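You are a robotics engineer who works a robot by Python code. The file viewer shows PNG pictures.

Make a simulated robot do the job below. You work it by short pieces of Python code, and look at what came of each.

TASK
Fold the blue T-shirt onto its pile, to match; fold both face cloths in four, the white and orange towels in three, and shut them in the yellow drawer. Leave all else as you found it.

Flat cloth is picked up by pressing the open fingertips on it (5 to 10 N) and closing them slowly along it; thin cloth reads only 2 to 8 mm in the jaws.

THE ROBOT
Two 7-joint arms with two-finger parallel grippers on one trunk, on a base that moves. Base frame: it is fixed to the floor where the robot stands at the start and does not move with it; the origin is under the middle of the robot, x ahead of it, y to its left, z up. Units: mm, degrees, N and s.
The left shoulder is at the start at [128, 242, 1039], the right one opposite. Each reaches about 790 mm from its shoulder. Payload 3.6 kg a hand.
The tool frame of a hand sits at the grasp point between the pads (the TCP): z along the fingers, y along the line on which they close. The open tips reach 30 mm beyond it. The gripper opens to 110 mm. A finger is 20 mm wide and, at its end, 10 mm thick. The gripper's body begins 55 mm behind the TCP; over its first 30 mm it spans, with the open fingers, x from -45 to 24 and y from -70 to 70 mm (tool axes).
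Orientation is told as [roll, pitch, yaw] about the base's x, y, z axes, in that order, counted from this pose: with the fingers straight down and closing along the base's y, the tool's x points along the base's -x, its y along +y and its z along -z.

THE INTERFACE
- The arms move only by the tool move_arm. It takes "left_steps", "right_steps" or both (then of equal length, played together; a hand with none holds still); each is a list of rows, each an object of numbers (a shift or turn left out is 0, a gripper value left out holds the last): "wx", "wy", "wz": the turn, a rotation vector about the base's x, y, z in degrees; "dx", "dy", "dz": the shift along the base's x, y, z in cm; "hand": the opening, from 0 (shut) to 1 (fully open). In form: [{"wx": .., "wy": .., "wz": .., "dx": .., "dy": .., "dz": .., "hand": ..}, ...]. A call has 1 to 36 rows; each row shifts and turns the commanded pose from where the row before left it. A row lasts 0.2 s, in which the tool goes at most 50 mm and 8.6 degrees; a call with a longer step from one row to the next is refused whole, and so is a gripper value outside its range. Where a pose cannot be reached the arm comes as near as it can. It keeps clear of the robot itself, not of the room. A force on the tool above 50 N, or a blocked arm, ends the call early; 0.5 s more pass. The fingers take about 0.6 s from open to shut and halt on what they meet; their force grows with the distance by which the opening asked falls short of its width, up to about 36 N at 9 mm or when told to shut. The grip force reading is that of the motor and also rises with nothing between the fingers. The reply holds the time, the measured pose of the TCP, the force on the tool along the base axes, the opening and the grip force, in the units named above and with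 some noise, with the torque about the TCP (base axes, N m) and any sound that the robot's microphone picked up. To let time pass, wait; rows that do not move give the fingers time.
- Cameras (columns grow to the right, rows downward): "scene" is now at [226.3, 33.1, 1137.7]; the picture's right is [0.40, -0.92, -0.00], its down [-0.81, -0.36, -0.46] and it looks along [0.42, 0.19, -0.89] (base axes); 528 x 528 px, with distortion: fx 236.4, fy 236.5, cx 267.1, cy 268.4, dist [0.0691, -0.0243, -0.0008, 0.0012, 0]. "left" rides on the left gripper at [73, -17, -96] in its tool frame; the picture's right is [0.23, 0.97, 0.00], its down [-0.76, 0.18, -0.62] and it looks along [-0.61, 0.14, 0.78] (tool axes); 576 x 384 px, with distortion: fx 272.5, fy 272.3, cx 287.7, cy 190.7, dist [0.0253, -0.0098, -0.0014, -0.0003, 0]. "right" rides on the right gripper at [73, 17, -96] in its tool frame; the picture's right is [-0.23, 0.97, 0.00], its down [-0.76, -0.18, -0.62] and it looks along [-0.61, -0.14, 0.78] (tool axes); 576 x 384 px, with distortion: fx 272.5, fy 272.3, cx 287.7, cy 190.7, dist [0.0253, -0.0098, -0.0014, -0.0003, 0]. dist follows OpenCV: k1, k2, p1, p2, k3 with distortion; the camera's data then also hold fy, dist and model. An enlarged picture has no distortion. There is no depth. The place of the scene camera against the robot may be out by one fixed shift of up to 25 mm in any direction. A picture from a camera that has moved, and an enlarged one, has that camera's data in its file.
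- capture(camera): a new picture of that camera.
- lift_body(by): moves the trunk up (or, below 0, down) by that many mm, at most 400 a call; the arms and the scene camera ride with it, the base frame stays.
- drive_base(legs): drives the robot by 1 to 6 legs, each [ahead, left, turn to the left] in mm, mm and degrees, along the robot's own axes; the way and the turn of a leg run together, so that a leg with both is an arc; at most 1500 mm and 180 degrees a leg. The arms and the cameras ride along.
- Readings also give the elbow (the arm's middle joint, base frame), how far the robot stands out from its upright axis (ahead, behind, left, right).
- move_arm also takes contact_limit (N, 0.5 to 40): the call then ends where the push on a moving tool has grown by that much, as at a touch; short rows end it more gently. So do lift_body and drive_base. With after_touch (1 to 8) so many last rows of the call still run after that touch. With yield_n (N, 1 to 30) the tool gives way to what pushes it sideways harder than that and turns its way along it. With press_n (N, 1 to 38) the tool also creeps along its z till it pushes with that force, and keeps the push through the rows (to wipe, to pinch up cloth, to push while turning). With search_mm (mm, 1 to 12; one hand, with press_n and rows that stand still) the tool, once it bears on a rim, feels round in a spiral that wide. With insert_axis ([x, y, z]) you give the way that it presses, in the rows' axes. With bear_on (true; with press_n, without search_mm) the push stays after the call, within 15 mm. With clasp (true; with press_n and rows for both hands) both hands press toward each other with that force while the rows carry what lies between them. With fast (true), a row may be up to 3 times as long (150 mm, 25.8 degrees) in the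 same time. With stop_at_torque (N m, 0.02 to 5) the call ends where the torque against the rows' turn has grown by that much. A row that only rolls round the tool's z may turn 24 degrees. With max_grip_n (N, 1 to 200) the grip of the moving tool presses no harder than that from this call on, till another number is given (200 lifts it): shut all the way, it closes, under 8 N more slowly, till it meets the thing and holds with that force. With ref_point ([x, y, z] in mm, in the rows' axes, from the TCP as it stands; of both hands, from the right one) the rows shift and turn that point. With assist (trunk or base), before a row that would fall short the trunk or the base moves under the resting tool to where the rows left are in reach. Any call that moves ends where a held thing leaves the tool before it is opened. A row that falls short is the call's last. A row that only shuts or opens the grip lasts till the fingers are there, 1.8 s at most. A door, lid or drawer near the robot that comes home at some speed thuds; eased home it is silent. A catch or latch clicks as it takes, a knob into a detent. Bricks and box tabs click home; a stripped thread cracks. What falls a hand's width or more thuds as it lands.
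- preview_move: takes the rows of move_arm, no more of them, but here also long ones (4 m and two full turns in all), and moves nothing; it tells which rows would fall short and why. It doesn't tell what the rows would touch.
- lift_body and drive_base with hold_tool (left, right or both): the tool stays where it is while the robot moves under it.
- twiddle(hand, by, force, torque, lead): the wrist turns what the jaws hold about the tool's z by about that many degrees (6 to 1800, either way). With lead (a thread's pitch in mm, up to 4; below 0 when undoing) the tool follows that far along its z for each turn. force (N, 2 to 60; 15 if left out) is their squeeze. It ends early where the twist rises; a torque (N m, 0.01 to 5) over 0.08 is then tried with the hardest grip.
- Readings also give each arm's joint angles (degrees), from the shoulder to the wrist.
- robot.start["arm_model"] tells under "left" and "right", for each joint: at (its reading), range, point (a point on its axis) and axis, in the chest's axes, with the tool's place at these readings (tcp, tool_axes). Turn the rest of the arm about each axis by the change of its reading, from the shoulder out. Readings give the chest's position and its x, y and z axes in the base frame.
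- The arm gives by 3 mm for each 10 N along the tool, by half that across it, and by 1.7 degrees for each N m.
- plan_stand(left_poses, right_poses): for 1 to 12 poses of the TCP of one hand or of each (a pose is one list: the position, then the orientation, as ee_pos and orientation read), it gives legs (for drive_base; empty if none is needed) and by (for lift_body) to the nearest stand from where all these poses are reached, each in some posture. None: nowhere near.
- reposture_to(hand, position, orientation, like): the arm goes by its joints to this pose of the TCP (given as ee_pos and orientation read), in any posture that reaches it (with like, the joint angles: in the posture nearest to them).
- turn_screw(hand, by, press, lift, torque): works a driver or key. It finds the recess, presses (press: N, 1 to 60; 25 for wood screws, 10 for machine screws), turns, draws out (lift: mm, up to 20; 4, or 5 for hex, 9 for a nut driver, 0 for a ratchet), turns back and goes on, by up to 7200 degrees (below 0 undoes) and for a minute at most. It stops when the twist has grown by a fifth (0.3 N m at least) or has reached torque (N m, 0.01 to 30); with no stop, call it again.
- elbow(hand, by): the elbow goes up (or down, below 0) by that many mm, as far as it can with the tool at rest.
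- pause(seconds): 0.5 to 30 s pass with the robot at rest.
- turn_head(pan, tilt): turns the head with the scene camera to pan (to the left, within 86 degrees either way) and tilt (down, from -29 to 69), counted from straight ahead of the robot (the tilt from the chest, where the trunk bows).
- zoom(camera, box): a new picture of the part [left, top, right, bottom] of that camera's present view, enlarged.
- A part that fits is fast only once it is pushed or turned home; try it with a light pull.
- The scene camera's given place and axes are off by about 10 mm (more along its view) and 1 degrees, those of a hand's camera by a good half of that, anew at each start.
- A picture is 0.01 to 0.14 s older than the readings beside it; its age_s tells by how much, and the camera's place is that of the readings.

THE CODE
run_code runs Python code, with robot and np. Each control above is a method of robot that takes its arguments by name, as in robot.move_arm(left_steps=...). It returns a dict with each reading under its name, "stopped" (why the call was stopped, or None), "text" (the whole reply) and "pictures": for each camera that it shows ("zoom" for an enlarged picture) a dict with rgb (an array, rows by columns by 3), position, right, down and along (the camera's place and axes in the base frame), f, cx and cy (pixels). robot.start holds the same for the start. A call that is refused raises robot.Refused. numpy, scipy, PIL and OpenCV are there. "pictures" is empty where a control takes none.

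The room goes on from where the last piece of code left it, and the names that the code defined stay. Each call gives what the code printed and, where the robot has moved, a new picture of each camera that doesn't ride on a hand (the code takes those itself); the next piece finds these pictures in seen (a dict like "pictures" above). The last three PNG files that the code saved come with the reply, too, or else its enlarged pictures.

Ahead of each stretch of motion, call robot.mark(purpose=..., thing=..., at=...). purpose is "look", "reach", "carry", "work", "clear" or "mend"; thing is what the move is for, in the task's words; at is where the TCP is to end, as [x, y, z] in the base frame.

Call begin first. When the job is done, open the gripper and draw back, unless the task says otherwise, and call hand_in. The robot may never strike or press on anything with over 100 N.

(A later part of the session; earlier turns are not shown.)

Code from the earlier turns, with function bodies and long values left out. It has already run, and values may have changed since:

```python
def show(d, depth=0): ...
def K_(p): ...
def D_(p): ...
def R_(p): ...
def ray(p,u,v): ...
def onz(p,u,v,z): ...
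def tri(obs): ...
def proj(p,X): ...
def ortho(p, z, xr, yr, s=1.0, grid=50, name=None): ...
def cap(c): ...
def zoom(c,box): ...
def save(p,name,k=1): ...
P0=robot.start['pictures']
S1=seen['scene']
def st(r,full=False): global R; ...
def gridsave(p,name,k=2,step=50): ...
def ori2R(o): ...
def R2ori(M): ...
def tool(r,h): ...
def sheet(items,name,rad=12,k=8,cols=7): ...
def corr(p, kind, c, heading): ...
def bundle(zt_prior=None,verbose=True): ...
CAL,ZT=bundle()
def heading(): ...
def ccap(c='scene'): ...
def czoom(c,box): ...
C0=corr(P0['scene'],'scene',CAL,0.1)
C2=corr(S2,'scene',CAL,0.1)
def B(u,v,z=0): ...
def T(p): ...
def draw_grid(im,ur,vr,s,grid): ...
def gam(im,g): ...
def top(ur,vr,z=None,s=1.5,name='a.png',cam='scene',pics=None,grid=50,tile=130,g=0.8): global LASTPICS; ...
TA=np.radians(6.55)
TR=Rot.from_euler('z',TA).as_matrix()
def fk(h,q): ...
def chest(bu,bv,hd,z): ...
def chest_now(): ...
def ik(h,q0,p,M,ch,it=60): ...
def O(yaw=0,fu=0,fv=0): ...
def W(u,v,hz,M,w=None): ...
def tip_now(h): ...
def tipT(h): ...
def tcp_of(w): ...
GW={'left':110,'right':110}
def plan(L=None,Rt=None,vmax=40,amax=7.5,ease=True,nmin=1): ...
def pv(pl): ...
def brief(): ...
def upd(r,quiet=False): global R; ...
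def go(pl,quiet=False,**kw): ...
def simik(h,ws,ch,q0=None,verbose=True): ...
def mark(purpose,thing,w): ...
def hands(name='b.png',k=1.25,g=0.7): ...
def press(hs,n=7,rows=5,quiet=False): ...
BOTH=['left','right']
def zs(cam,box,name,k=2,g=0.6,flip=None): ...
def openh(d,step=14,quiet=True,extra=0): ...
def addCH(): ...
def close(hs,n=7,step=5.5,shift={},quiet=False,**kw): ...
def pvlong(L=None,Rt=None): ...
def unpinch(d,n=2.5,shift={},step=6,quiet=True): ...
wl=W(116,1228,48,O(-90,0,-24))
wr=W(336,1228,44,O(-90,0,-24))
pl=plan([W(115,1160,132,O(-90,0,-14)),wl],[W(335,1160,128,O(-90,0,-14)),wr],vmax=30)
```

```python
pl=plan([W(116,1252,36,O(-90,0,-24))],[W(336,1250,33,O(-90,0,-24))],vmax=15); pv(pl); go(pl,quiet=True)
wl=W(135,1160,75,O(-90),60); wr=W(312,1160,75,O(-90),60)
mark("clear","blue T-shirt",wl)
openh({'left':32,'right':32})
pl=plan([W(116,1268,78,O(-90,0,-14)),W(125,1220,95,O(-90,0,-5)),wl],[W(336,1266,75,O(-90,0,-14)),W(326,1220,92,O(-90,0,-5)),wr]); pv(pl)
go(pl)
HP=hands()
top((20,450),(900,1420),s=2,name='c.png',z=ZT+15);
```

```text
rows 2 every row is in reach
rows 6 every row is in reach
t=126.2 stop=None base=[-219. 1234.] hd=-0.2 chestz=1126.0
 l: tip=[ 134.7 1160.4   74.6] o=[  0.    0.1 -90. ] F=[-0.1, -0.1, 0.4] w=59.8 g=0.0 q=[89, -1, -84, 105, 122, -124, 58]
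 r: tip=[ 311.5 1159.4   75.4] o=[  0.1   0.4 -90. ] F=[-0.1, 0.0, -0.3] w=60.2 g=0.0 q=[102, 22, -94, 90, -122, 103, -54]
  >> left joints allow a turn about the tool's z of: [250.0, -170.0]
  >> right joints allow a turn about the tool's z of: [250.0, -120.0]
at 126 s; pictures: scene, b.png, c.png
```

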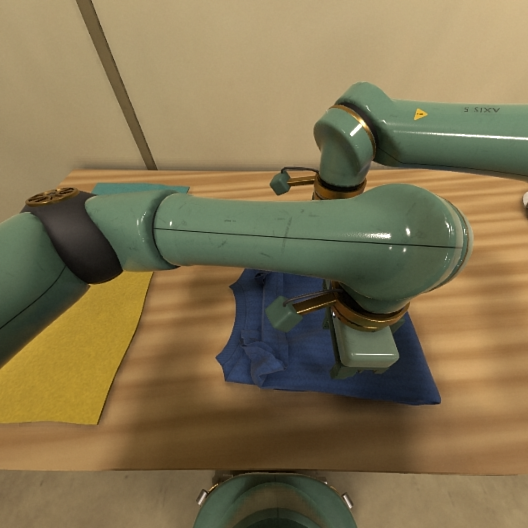

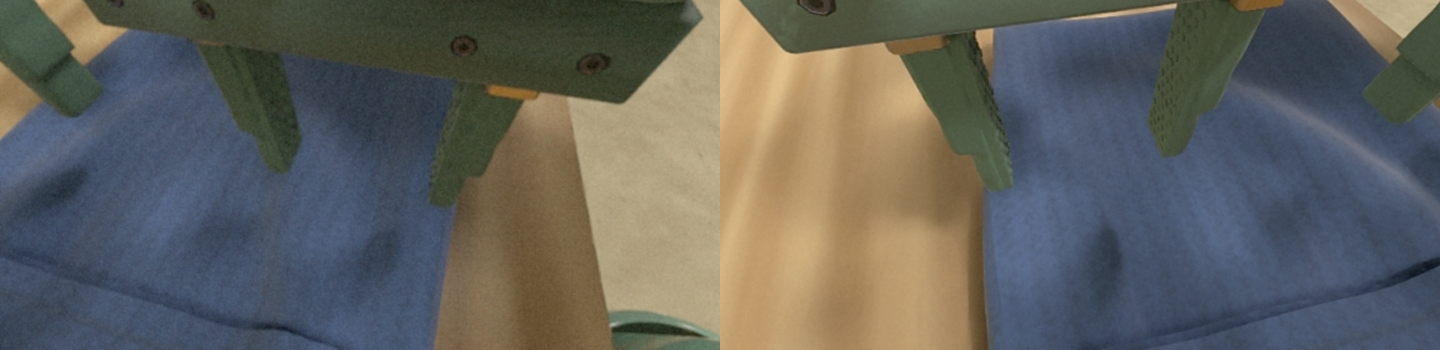

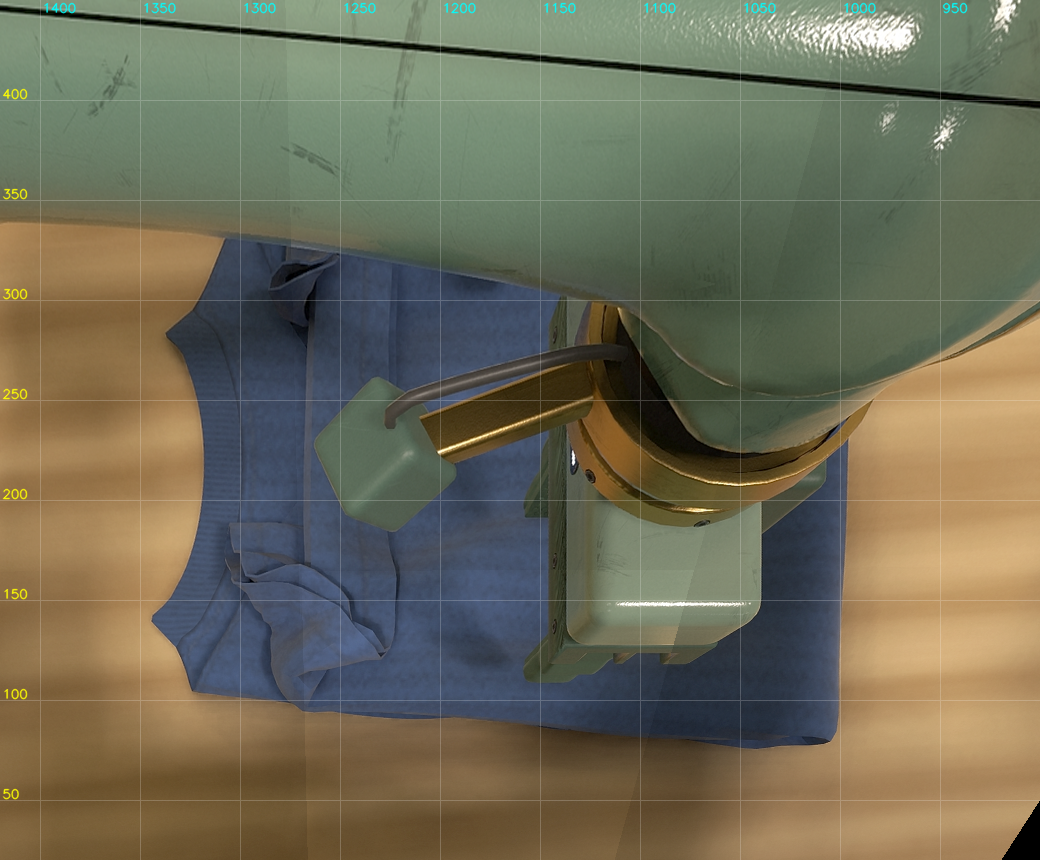

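```python
wl=W(148,1345,19,O(-90)); wr=W(308,1340,15,O(-90))
mark("work","blue T-shirt: stroke the hem flat",wl)
go(plan([W(146,1178,40,O(-90)),W(148,1190,21,O(-90))],[W(309,1178,38,O(-90)),W(308,1190,17,O(-90))],vmax=25))
HP=hands()
pl=plan([wl,W(148,1352,70,O(-90))],[wr,W(308,1347,68,O(-90))],vmax=20); pv(pl)
```

```text
t=127.5 stop=None base=[-219. 1234.] hd=-0.2 chestz=1126.3
 l: tip=[ 148.3 1189.    21.3] o=[  0.   -0.2 -90. ] F=[0.3, -0.5, 0.8] w=59.8 g=0.0 q=[80, 5, -85, 107, 112, -123, 52]
 r: tip=[ 308.7 1189.6   16.1] o=[ -0.1  -0.2 -90. ] F=[-0.6, -0.2, 0.6] w=60.2 g=0.0 q=[96, 16, -96, 85, -125, 98, -51]
  >> left joints allow a turn about the tool's z of: [240.0, -130.0]
  >> right joints allow a turn about the tool's z of: [240.0, -130.0]
rows 12 every row is in reach
at 128 s; pictures: scene, b.png
```

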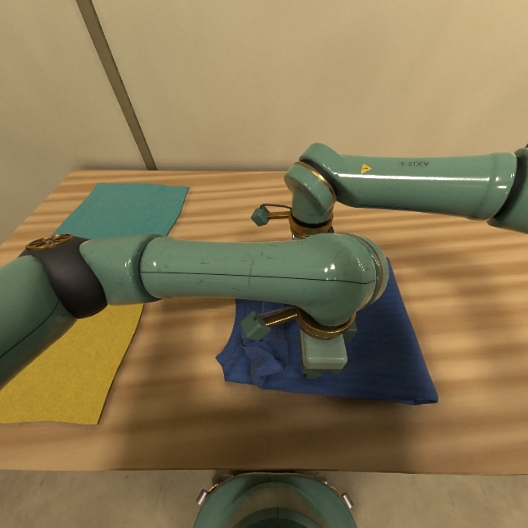

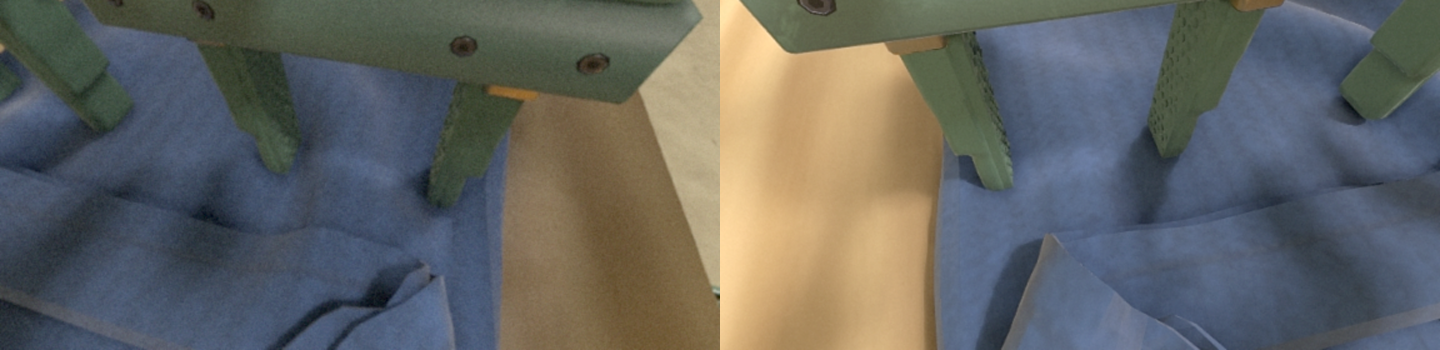

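```python
go(plan([W(148,1194,25,O(-90)),W(148,1250,24,O(-90)),W(148,1340,19,O(-90)),W(148,1350,65,O(-90))],[W(308,1194,20,O(-90)),W(308,1250,19.5,O(-90)),W(308,1336,15,O(-90)),W(308,1346,63,O(-90))],vmax=20))
HP=hands()
top((20,450),(900,1420),s=2,name='c.png',z=ZT+15);
```

```text
t=130.6 stop=None base=[-219. 1234.] hd=-0.2 chestz=1126.5
 l: tip=[ 147.5 1350.2   64.7] o=[  0.2   0.  -90. ] F=[-0.2, 0.1, 0.2] w=59.8 g=0.0 q=[84, 36, -80, 132, 122, -123, 47]
 r: tip=[ 308.1 1346.4   62.7] o=[ -0.1  -0.2 -90. ] F=[0.3, -0.1, -0.2] w=60.2 g=0.1 q=[100, -13, -95, 55, -122, 103, -54]
  >> left joints allow a turn about the tool's z of: [240.0, -140.0]
  >> right joints allow a turn about the tool's z of: [240.0, -120.0]
at 131 s; pictures: scene, b.png, c.png
```

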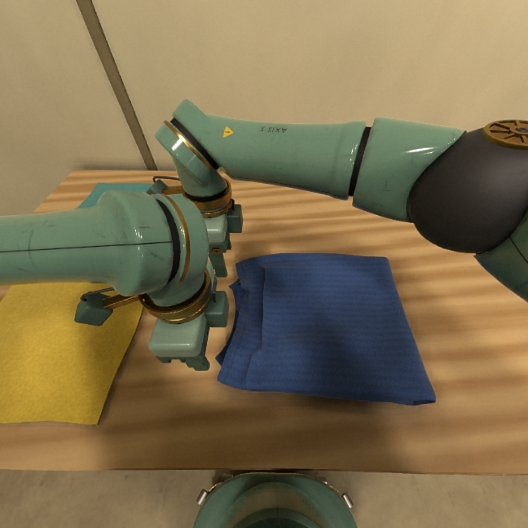

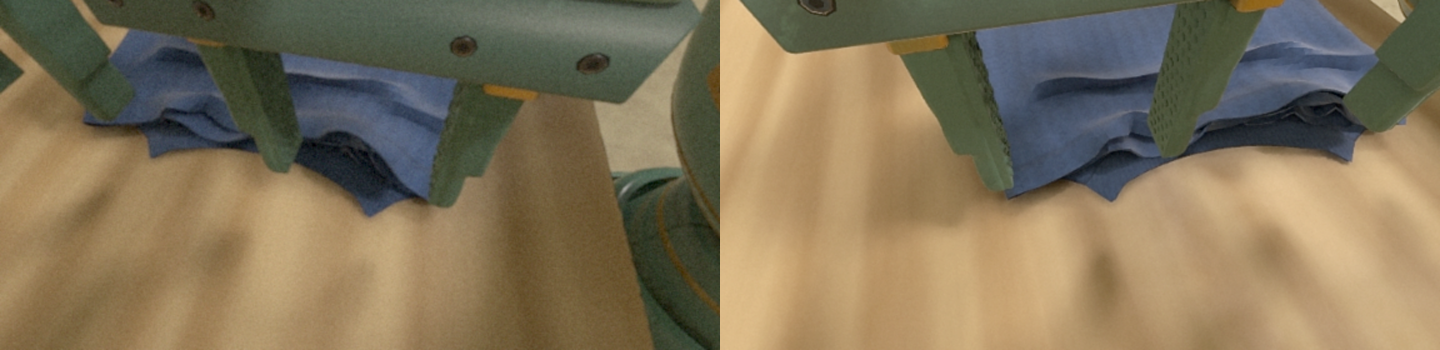

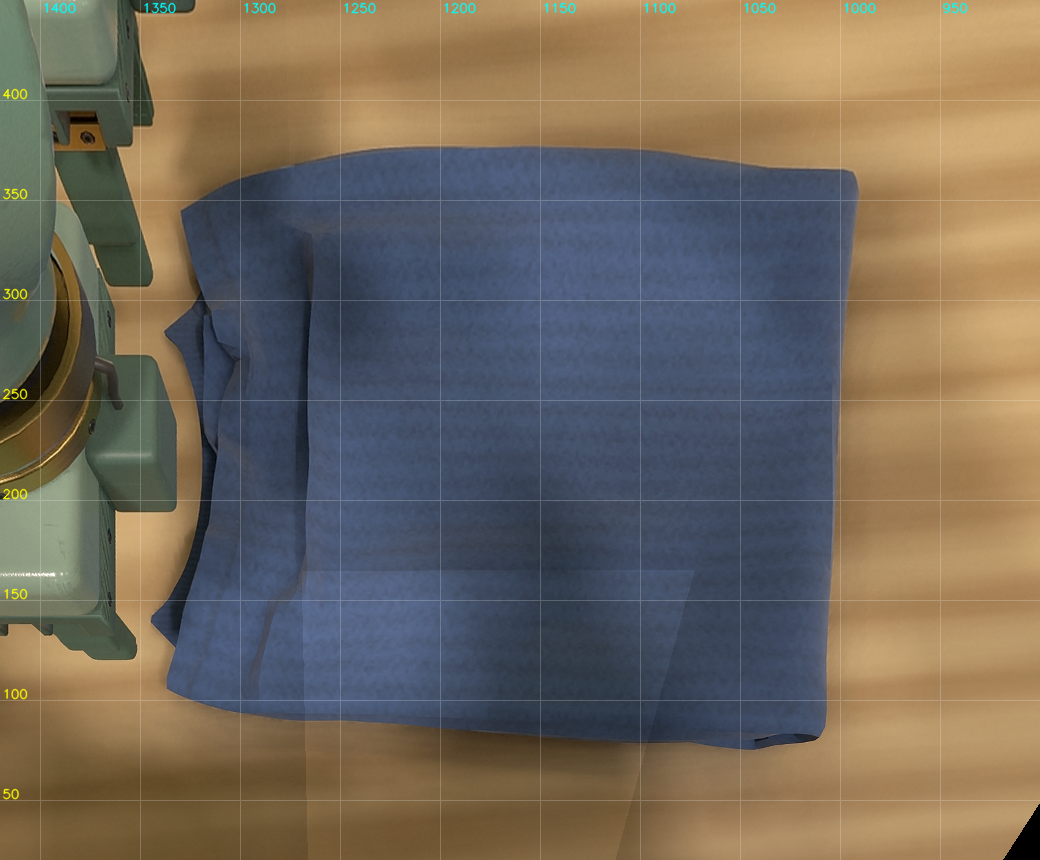

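```python
wl=W(128,1024,40,O(0,0,12),48); wr=W(318,1014,38,O(0,0,12),48)
mark("reach","blue T-shirt, folded end",wl)
def drive_to(u,v,hd=0,**kw):
    x,y,h=R['robot x, y, heading']; d=B(u,v)[:2]-[x,y]; a=np.radians(h)
    dt=np.degrees(TA)+hd-h
    return upd(robot.drive_base(legs=[[float(d[0]*np.cos(a)+d[1]*np.sin(a)),float(-d[0]*np.sin(a)+d[1]*np.cos(a)),float(dt)]],**kw))
drive_to(-228,1040)
pl=plan([W(132,1080,68,O(-40,0,6)),wl],[W(316,1075,66,O(-40,0,6)),wr]); pv(pl)
go(pl)
HP=hands()
a=top((60,220),(940,1120),s=4,pics=[HP[0]],name='a.png',grid=20,z=ZT+15)
a=top((250,410),(940,1120),s=4,pics=[HP[1]],name='c.png',grid=20,z=ZT+10)
```

```text
t=132.7 stop=None base=[-227. 1045.] hd=0.2 chestz=1126.6
 l: tip=[ 138.9 1156.2   64.6] o=[  0.2   0.  -89.6] F=[0.1, 0.1, 0.4] w=59.8 g=0.1 q=[84, 36, -80, 132, 122, -123, 47]
 r: tip=[ 298.9 1153.7   63.2] o=[ -0.1  -0.2 -89.6] F=[-0.2, -0.3, 0.1] w=60.2 g=0.0 q=[100, -13, -95, 55, -122, 103, -54]
rows 14 every row is in reach
t=136.1 stop=None base=[-227. 1045.] hd=0.2 chestz=1127.5
 l: tip=[ 128.2 1023.2   40.2] o=[12.1  0.2  0.1] F=[0.1, -0.2, 0.2] w=47.6 g=0.1 q=[104, 0, -104, 106, 125, -107, 140]
 r: tip=[ 318.3 1013.8   38.4] o=[12.1 -0.1 -0.2] F=[0.2, -0.2, -0.3] w=47.9 g=0.0 q=[99, 20, -98, 84, -110, 82, -140]
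  >> left joints allow a turn about the tool's z of: [340.0, -70.0]
  >> right joints allow a turn about the tool's z of: [340.0, -30.0]
at 136 s; pictures: scene, b.png, a.png, c.png
```

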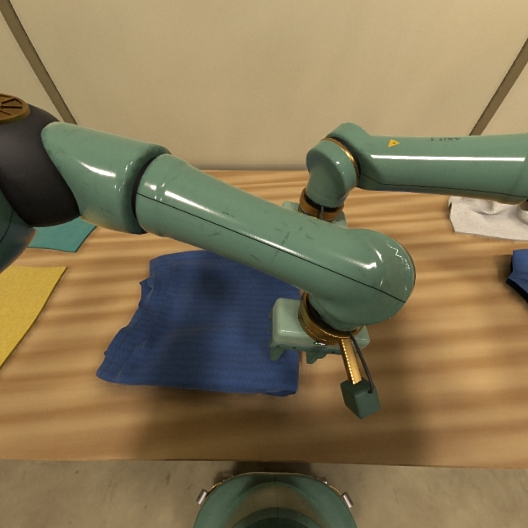

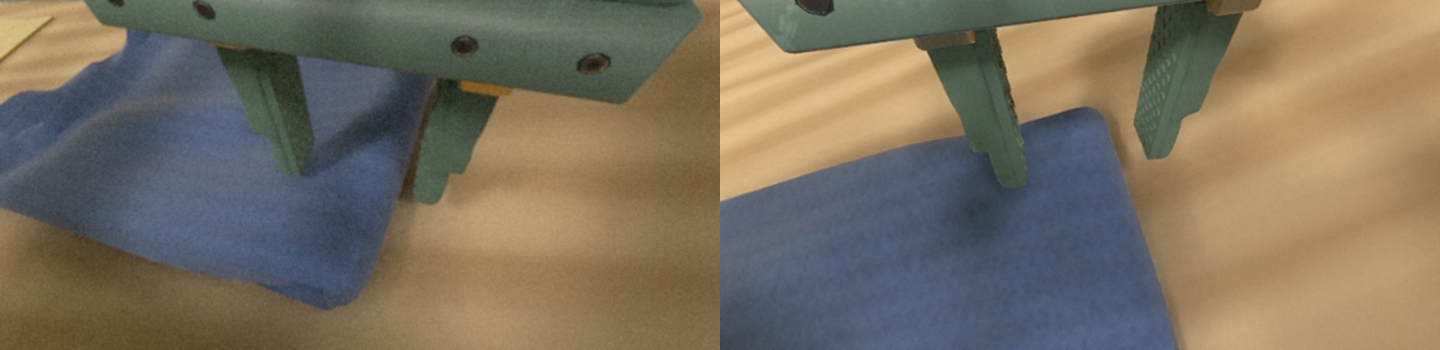

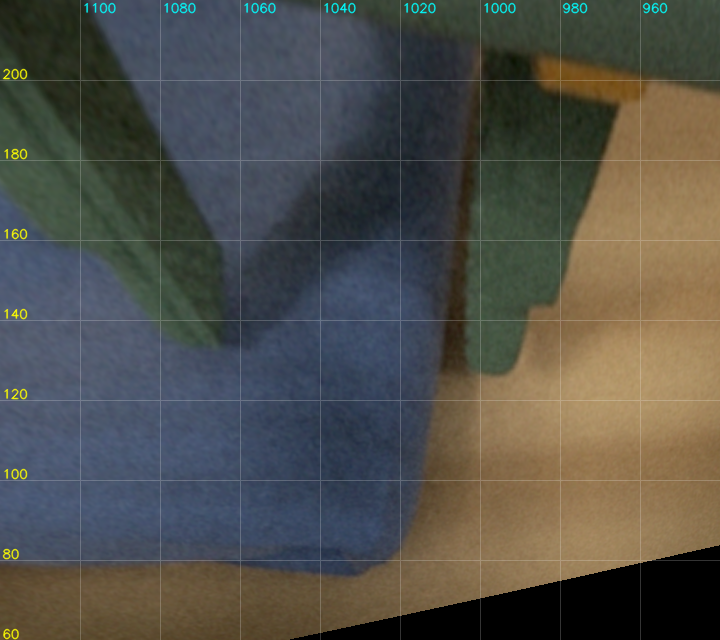

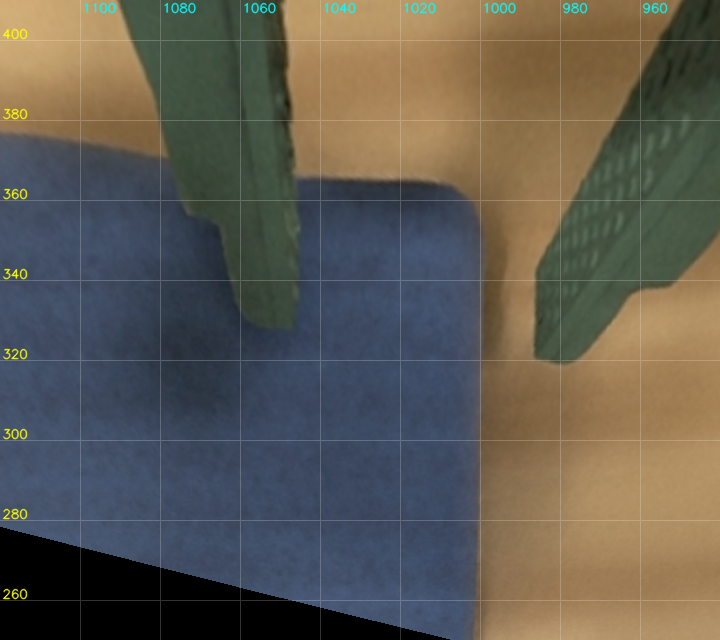

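```python
def close(hs,n=7,step=5.5,shift={},quiet=False,last=13,**kw):
    # close slowly down to 'last' mm, then shut in one order
    N=max(1,int(np.ceil((max(GW[h] for h in hs)-last)/step))); a={}
    for h in hs:
        d=TR@np.r_[shift.get(h,(0,0)),0]/10/(N+1)
        ws=[GW[h]+(last-GW[h])*(i+1)/N for i in range(N)]+[0]
        a[h+'_steps']=[{'hand':float(w/110),'dx':float(d[0]),'dy':float(d[1])} for w in ws]+[{'hand':0.0}]*2
    for h in hs: GW[h]=0
    r=upd(robot.move_arm(**a,**({'press_n':n} if n else {}),**kw),quiet)
    if r['stopped']:
        r=upd(robot.move_arm(**{h+'_steps':[{'hand':0.0}]*2 for h in hs}),quiet)
    return r
go(plan([W(126,1027,16,O(0,0,12))],[W(320,1017,12,O(0,0,12))],vmax=15),quiet=True)
press(BOTH,n=7)
HP=hands('a.png')
close(BOTH,n=7,shift={'right':(0,12),'left':(0,12)},last=20)
HP=hands()
```

```text
t=138.4 stop=None base=[-227. 1045.] hd=0.2 chestz=1127.2
 l: tip=[ 124.7 1028.9    8.5] o=[11.6 -0.2 -0.2] F=[-1.1, -0.3, 4.4] w=47.6 g=0.0 q=[100, 0, -106, 107, 119, -104, 140]
 r: tip=[ 319.6 1018.3    5.2] o=[11.8  0.1  0.3] F=[-0.5, -0.3, 5.5] w=47.9 g=0.1 q=[95, 18, -98, 81, -112, 80, -141]
  >> left joints allow a turn about the tool's z of: [340.0, -60.0]
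  >> right joints allow a turn about the tool's z of: [340.0, -30.0]
t=140.5 stop=None base=[-227. 1045.] hd=0.2 chestz=1127.1
 l: tip=[ 125.6 1041.3    9. ] o=[12.3 -0.6  0. ] F=[1.8, 1.1, 8.5] w=8.8 g=35.4 q=[100, 2, -107, 109, 119, -104, 140]
 r: tip=[ 319.4 1030.4    4.8] o=[12.2  0.2 -0. ] F=[-0.7, -2.0, 7.0] w=8.0 g=17.0 q=[94, 16, -98, 80, -112, 80, -140]
  >> left joints allow a turn about the tool's z of: [340.0, -70.0]
  >> right joints allow a turn about the tool's z of: [330.0, -30.0]
at 141 s; pictures: scene, a.png, b.png
```

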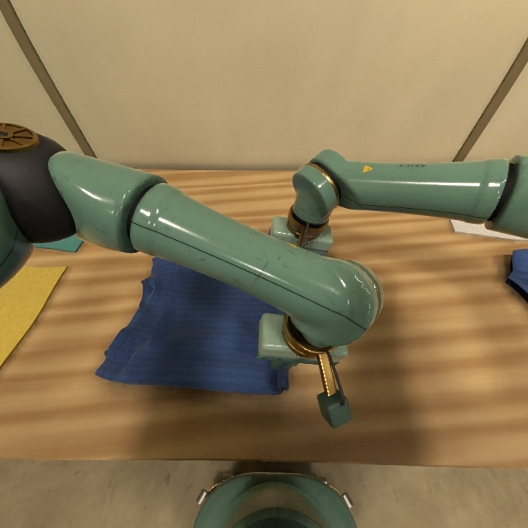

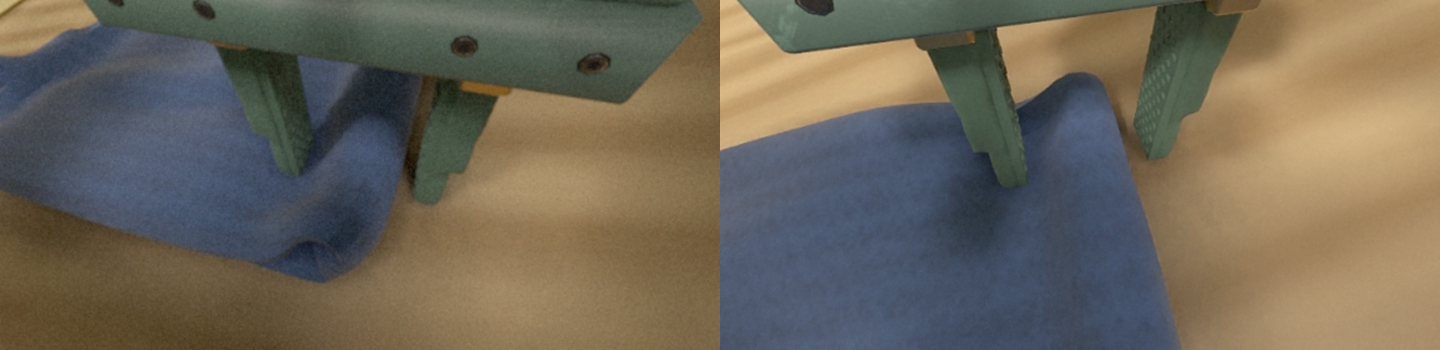

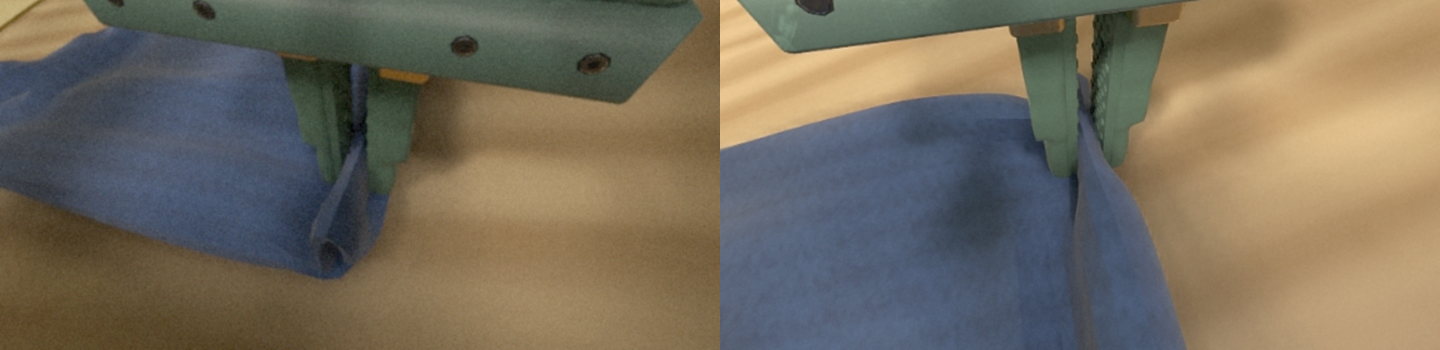

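```python
mark("carry","blue T-shirt: lift, turn print up, onto its pile",W(320,1085,400,O()))
pl=plan([W(127,1055,60,O(0,0,12)),W(129,1085,180,O(0,0,6)),W(130,1090,295,O(0,0,0))],[W(320,1047,56,O(0,0,12)),W(322,1083,176,O(0,0,6)),W(323,1090,291,O(0,0,0))],vmax=35); pv(pl)
go(pl)
HP=hands('a.png')
upd(robot.lift_body(by=115)); addCH()
HP=hands()
```

```text
rows 10 every row is in reach
t=143.3 stop=None base=[-227. 1045.] hd=0.2 chestz=1125.6
 l: tip=[ 130.1 1089.9  292.8] o=[-0.2  0.4 -0. ] F=[0.4, -0.2, -0.5] w=8.0 g=32.9 q=[134, 23, -85, 114, 162, -114, 131]
 r: tip=[ 323.5 1091.1  288.2] o=[-0.3  0.1  0.3] F=[-0.1, -0.1, -0.5] w=7.3 g=14.4 q=[130, -8, -102, 48, -101, 120, -166]
  >> left joints allow a turn about the tool's z of: [310.0, -60.0]
  >> right joints allow a turn about the tool's z of: [360.0, 0.0]
t=145.0 stop=None base=[-227. 1045.] hd=0.2 chestz=1177.3
 l: tip=[ 131.2 1090.8  343.1] o=[-0.2  0.5 -0. ] F=[0.5, 0.2, -0.7] w=8.0 g=32.3 q=[130, 23, -86, 111, 161, -115, 128]
 r: tip=[ 324.9 1091.   339.1] o=[-0.2 -0.1  0.2] F=[-0.2, -0.3, -0.3] w=7.3 g=15.0 q=[126, -12, -105, 39, -100, 122, -173]
  >> right hand out of reach, approached as far as the arm can: row 1
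(1177.3, 9.068721546032688) [600.0, 320.0, 390.0, 300.0]
at 146 s; pictures: scene, a.png, b.png
```

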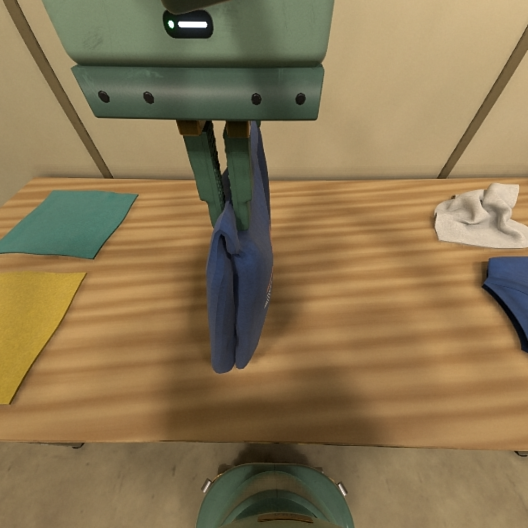

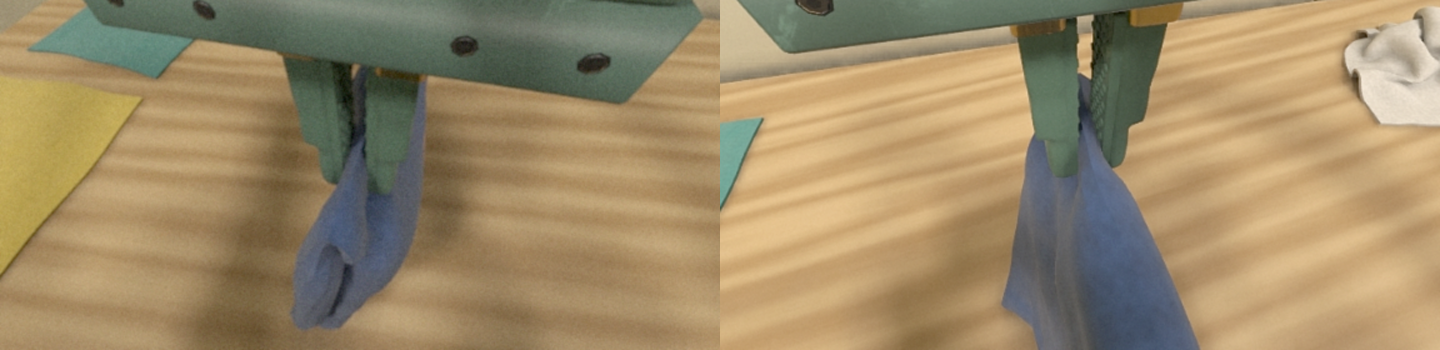

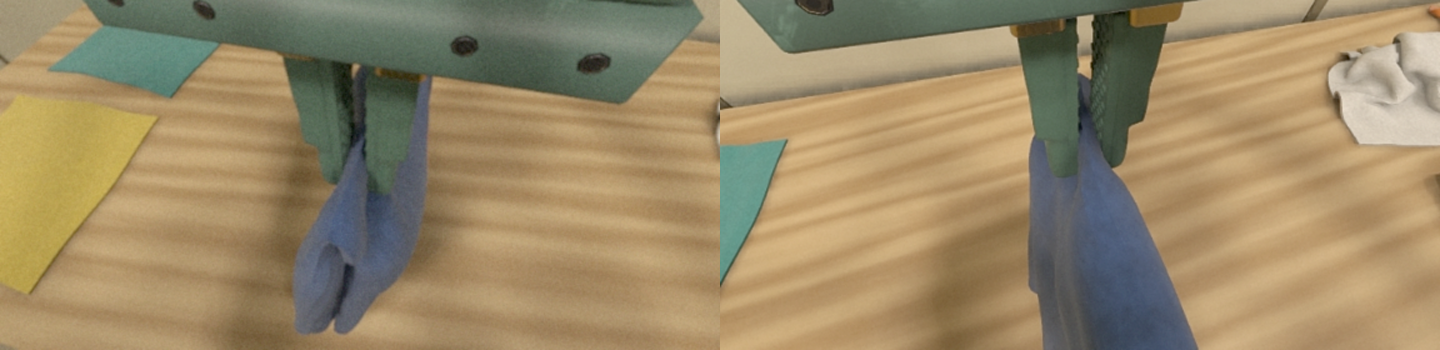

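```python
def pair(uc,vc,hz,ang,half=96.5,lean=0):
    # ang 0: right hand far, left near; lean tips the fingers along the pair's normal
    a=np.radians(ang); d=np.array([np.cos(a),np.sin(a)])*half
    n=np.array([np.sin(a),-np.cos(a)])*lean
    M=O(ang,n[0],n[1])
    return W(uc-d[0],vc-d[1],hz+4,M),W(uc+d[0],vc+d[1],hz,M)
ws=[pair(228,1088,375,-10),pair(228,1085,392,-30)]+[pair(228,1085+(-a-30)/150*25,392,a) for a in range(-45,-181,-15)]
pl=plan([w[0] for w in ws],[w[1] for w in ws],amax=7.5); pv(pl)
zs('scene',[170,190,370,390],'a.png');
```

```text
rows 26 left hand would fall short: row 2, 3, 4 (row 2: joint 5 at its end (1 is at the shoulder); short by 19.0 mm and 6.0 degrees; the last pose is in reach with the trunk moved by 250.0 mm; with assist the robot looks for a place from which the rows are in reach)
at 146 s; pictures: scene, a.png
```

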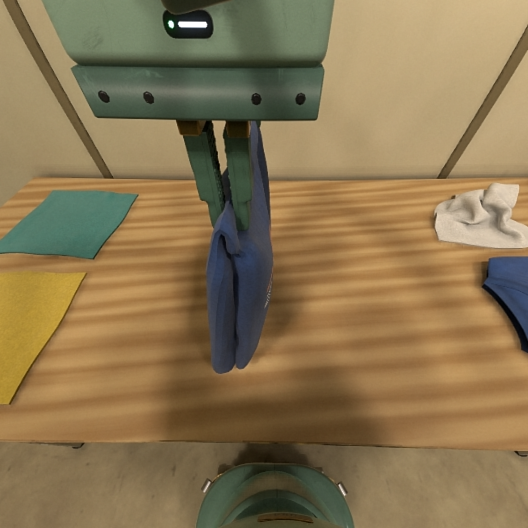

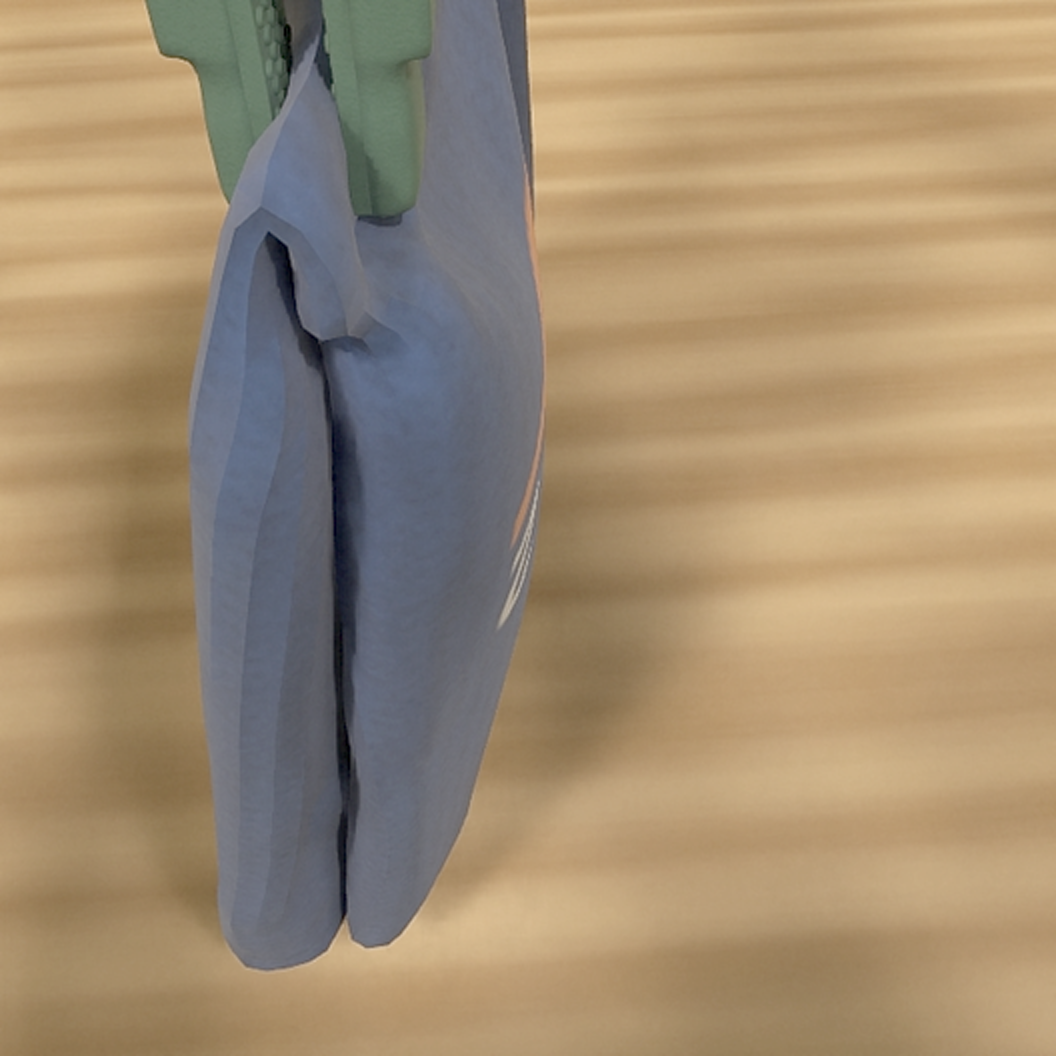

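```python
ws=[pair(228,1088,343,-12),pair(228,1084,347,-30)]+[pair(228,1084+(-a-30)/150*20,min(378,347+(-a-30)*0.45),a) for a in range(-45,-181,-15)]
pl=plan([w[0] for w in ws],[w[1] for w in ws],amax=7.5); pv(pl)
```

```text
rows 26 left hand would fall short: row 13 (row 13: joint 5 at its end (1 is at the shoulder); short by 11.0 mm and 6.0 degrees; the last pose is in reach with the trunk moved by 250.0 mm; with assist the robot looks for a place from which the rows are in reach)
at 146 s; pictures: scene
```

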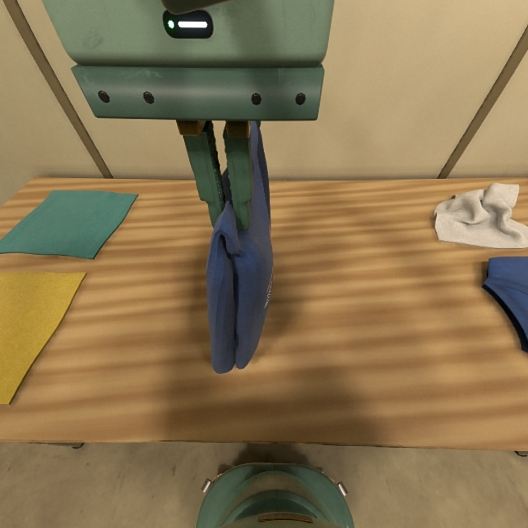

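```python
ws=[pair(228,1088,343,-12),pair(228,1084,346,-30)]+[pair(228,1084,347,a) for a in range(-45,-91,-15)]
pl=plan([w[0] for w in ws],[w[1] for w in ws],amax=7.5); pv(pl)
go(pl)
upd(robot.lift_body(by=55)); addCH()
save(czoom('scene',[70,60,430,420]),'a.png',2)
```

```text
rows 14 every row is in reach
t=150.2 stop=None base=[-227. 1045.] hd=0.2 chestz=1176.4
 l: tip=[ 226.  1180.3  351.8] o=[ -0.4  -0.2 -89.8] F=[0.4, -0.4, -0.4] w=7.7 g=31.8 q=[120, 33, -81, 98, 163, -136, 31]
 r: tip=[225.9 987.7 347.5] o=[  0.1  -0.1 -89.8] F=[-0.3, 0.2, -0.7] w=7.3 g=13.7 q=[130, 19, -94, 91, -100, 117, -57]
  >> left joints allow a turn about the tool's z of: [200.0, -170.0]
  >> right joints allow a turn about the tool's z of: [250.0, -110.0]
t=151.8 stop=None base=[-227. 1045.] hd=0.2 chestz=1233.7
 l: tip=[ 226.2 1180.1  405.8] o=[ -0.4  -0.3 -89.9] F=[0.3, -0.5, -0.3] w=7.7 g=32.2 q=[127, 32, -96, 94, 159, -121, 15]
 r: tip=[225.8 987.3 401.3] o=[  0.   -0.1 -89.8] F=[-0.1, 0.3, -0.7] w=7.3 g=13.7 q=[129, 18, -100, 88, -96, 113, -60]
(1233.7, 6.279580641097028) [510.0, 320.0, 450.0, 380.0]
at 153 s; pictures: scene, a.png
```

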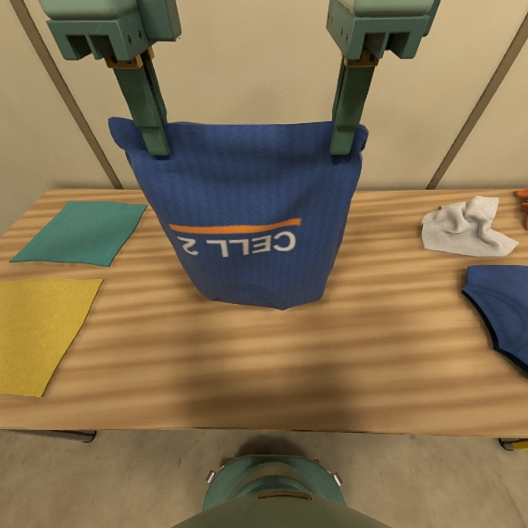

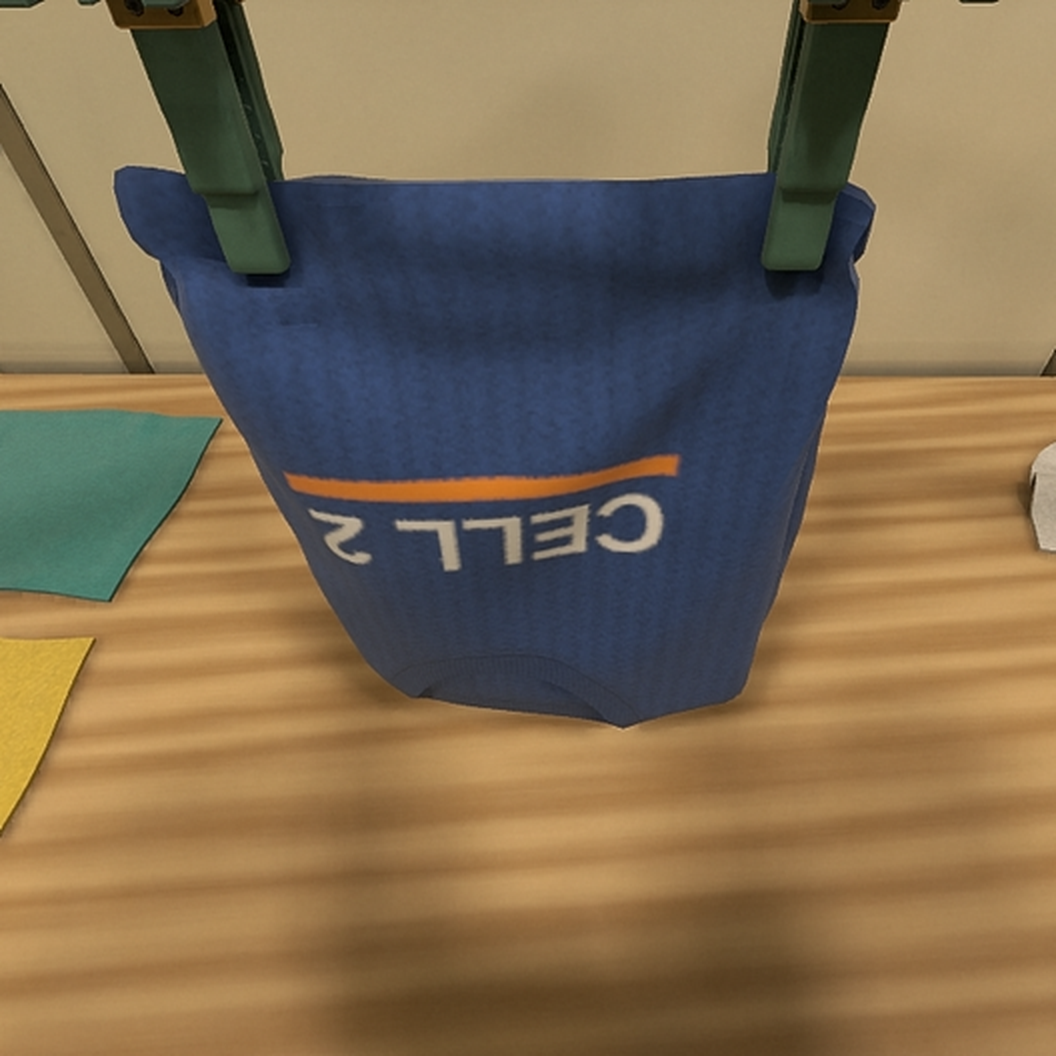

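```python
def onu(p,px,py,u):
    o,d=ray(p,px,py); o=T(o); d=TR.T@d; x=o+d*(u-o[0])/d[0]; x[2]-=ZT; return x.round(0)
S=ccap()
for nm,(a,b) in dict(collarR=(283,309),collarL=(212,298),shR=(323,298),shL=(200,288),topL=(110,118),topR=(367,130),printL=(168,225),printR=(301,219),sideL=(160,225),sideR=(343,232)).items():
    print(nm,onu(S,a,b,215),onu(S,a,b,225))
# pile top height from two views of the print's stroke ends and collar point
print(T(tri([(C0,289,104),(C2,380,365)])[0]), T(tri([(C0,266,160),(C2,362,409)])[0]))
top((0,450),(150,650),z=ZT+36,s=2,name='b.png',pics=[C2]);
top((0,450),(150,650),z=ZT+36,s=2,name='c.png',pics=[C0]);
```

```text
collarR [ 215. 1030.   58.] [ 225. 1029.   40.]
collarL [ 215. 1181.  102.] [ 225. 1185.   86.]
shR [215. 950. 106.] [225. 945.  90.]
shL [ 215. 1197.  140.] [ 225. 1203.  125.]
topL [ 215. 1217.  435.] [ 225. 1223.  431.]
topR [215. 965. 425.] [225. 961. 421.]
printL [ 215. 1206.  301.] [ 225. 1212.  292.]
printR [ 215. 1017.  314.] [ 225. 1016.  306.]
sideL [ 215. 1218.  301.] [ 225. 1224.  292.]
sideR [215. 954. 290.] [225. 950. 281.]
[302.42384757 344.75808836 841.07563002] [134.59359487 339.54327504 839.6494696 ]
at 153 s; pictures: b.png, c.png
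```

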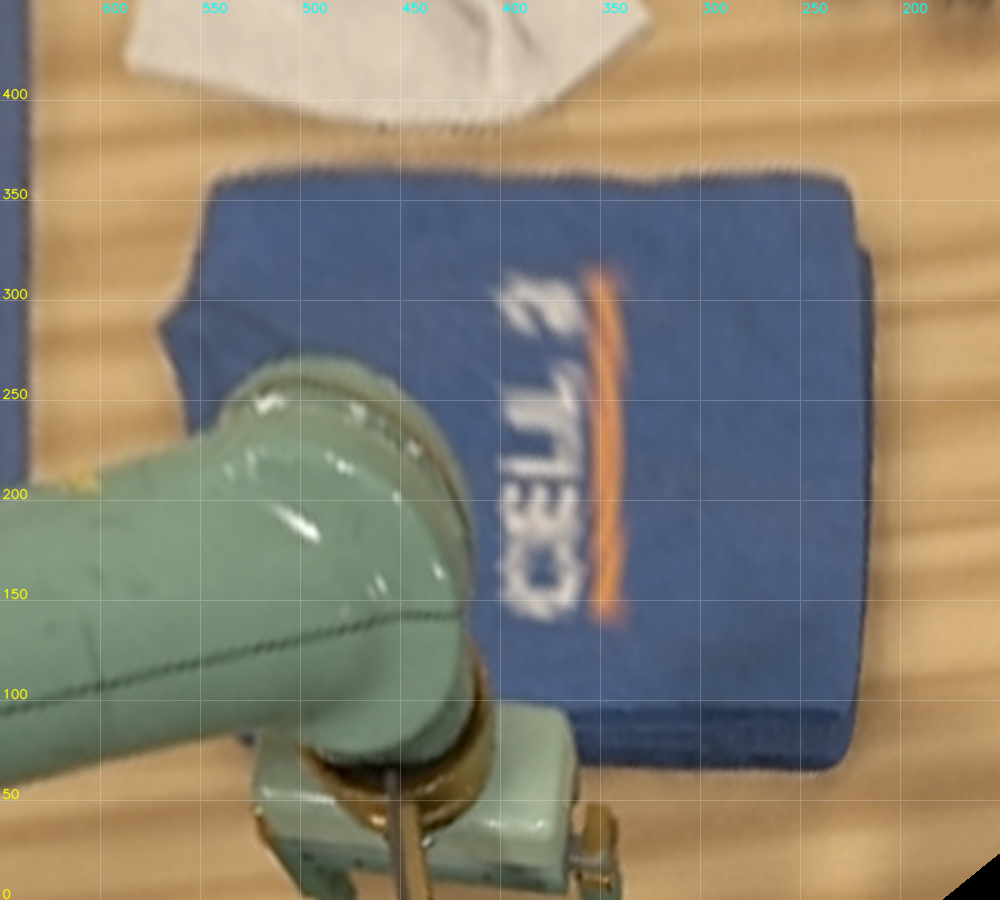

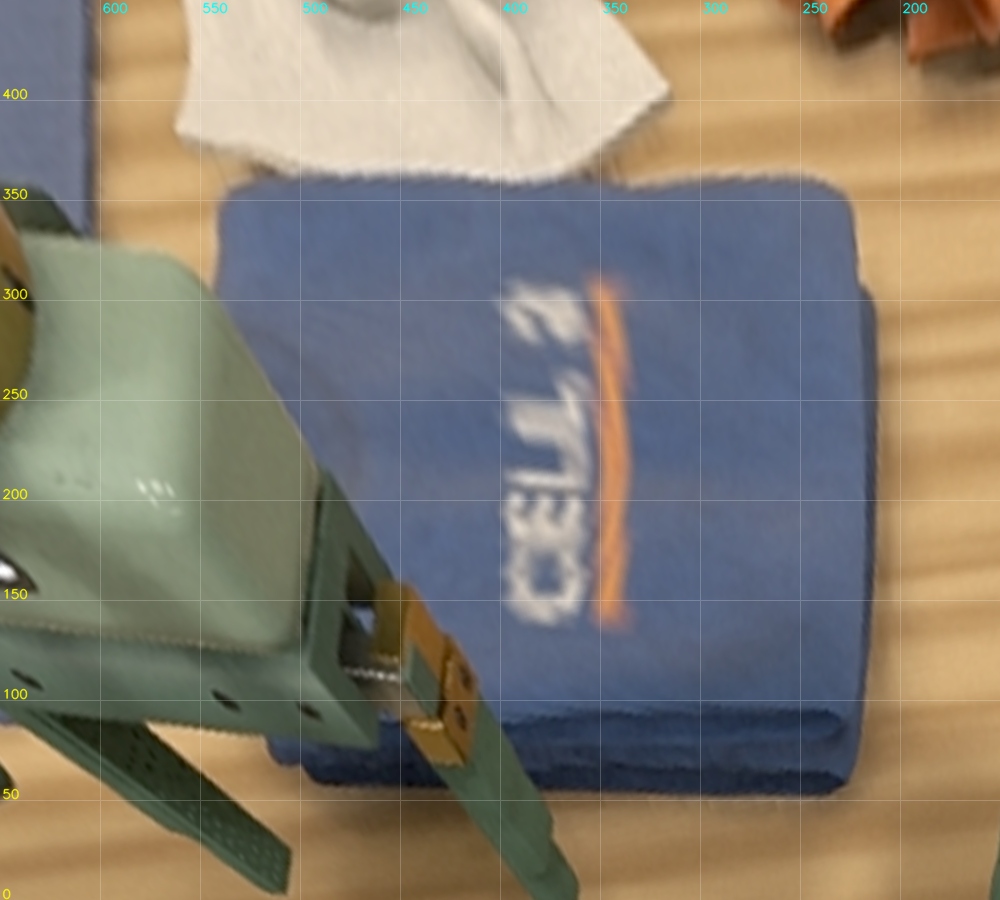

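```python
o,d=ray(S,285,488); print('trunk silhouette at z=800,720:',[ (T(o+d*(z-o[2])/d[2])[0]+227).round(0) for z in (800,720)])
ws=[pair(229+(-a-90)/90*3,1084+(-a-90)/90*122,401,a) for a in range(-105,-181,-15)]
pl=plan([w[0] for w in ws],[w[1] for w in ws],amax=7.5); pv(pl)
```

```text
trunk silhouette at z=800,720: [np.float64(152.0), np.float64(148.0)]
rows 14 every row is in reach
at 153 s; pictures: scene
```

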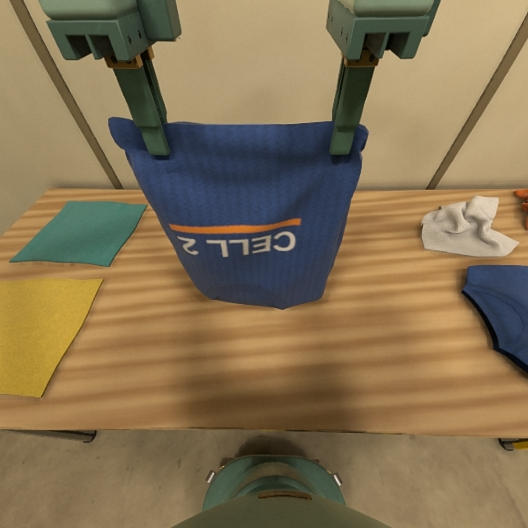

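```python
CL0=corr(P0['left'],'left',CAL,0.1); CR0=corr(P0['right'],'right',CAL,0.1); C1=corr(S1,'scene',CAL,0.1)
for nm,o in dict(barL=[(C0,232,280),(CL0,237,35),(C1,292,489)],barR=[(C0,302,301),(CL0,93,18),(CR0,396,28)],baseL=[(C0,237,265),(CL0,239,75),(C1,301,467)],baseR=[(C0,306,285),(CL0,100,58),(CR0,397,68)],
   topL=[(C0,153.2,224.6),(C1,233.7,384.6),(CL0,394.3,114.7)],topR=[(C0,412,293.7),(CR0,258,138)],botL=[(C0,177,258),(C1,240,433),(CL0,364,76)],botR=[(C0,379,317),(CR0,266,96)]).items():
    x,e=tri(o); print(nm,T(x).round(0),e)
mark("carry","blue T-shirt: onto its pile",W(321,590,400,O(-180)))
go(pl)
drive_to(-243,432)
HP=hands()
```

```text
barL [-48. 352. 714.] [1.6, 2.5, 2.7]
barR [-48. 217. 712.] [1.8, 0.7, 1.3]
baseL [-13. 355. 711.] [1.3, 1.1, 2.0]
baseR [-13. 215. 714.] [2.7, 0.5, 2.5]
topL [-11. 509. 772.] [0.1, 0.2, 0.2]
topR [-14.  65. 779.] [0.2, 0.2]
botL [-20. 495. 668.] [4.3, 11.6, 7.6]
botR [-10.  62. 651.] [0.6, 0.6]
t=156.5 stop=None base=[-227. 1045.] hd=0.2 chestz=1231.0
 l: tip=[ 328.6 1205.5  406.6] o=[1.000e-01 1.000e-01 1.798e+02] F=[0.1, -0.1, -0.4] w=7.7 g=31.2 q=[113, 22, -80, 65, 155, -144, -78]
 r: tip=[ 135.7 1206.1  402.1] o=[-1.0e-01 -1.0e-01 -1.8e+02] F=[0.0, -0.2, -0.9] w=7.0 g=13.3 q=[130, -18, -90, 64, -95, 115, 44]
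  >> left joints allow a turn about the tool's z of: [110.0, -280.0]
  >> right joints allow a turn about the tool's z of: [130.0, -210.0]
t=160.8 stop=None base=[-247.  432.] hd=-0.5 chestz=1231.0
 l: tip=[308.3 593.5 406.4] o=[1.000e-01 1.000e-01 1.794e+02] F=[0.0, 0.0, -0.4] w=7.7 g=31.1 q=[113, 22, -80, 65, 155, -144, -78]
 r: tip=[115.9 595.4 401.9] o=[ -0.2   0.  179.7] F=[0.1, -0.3, -1.0] w=7.0 g=13.4 q=[129, -18, -90, 64, -95, 115, 44]
at 162 s; pictures: scene, b.png
```

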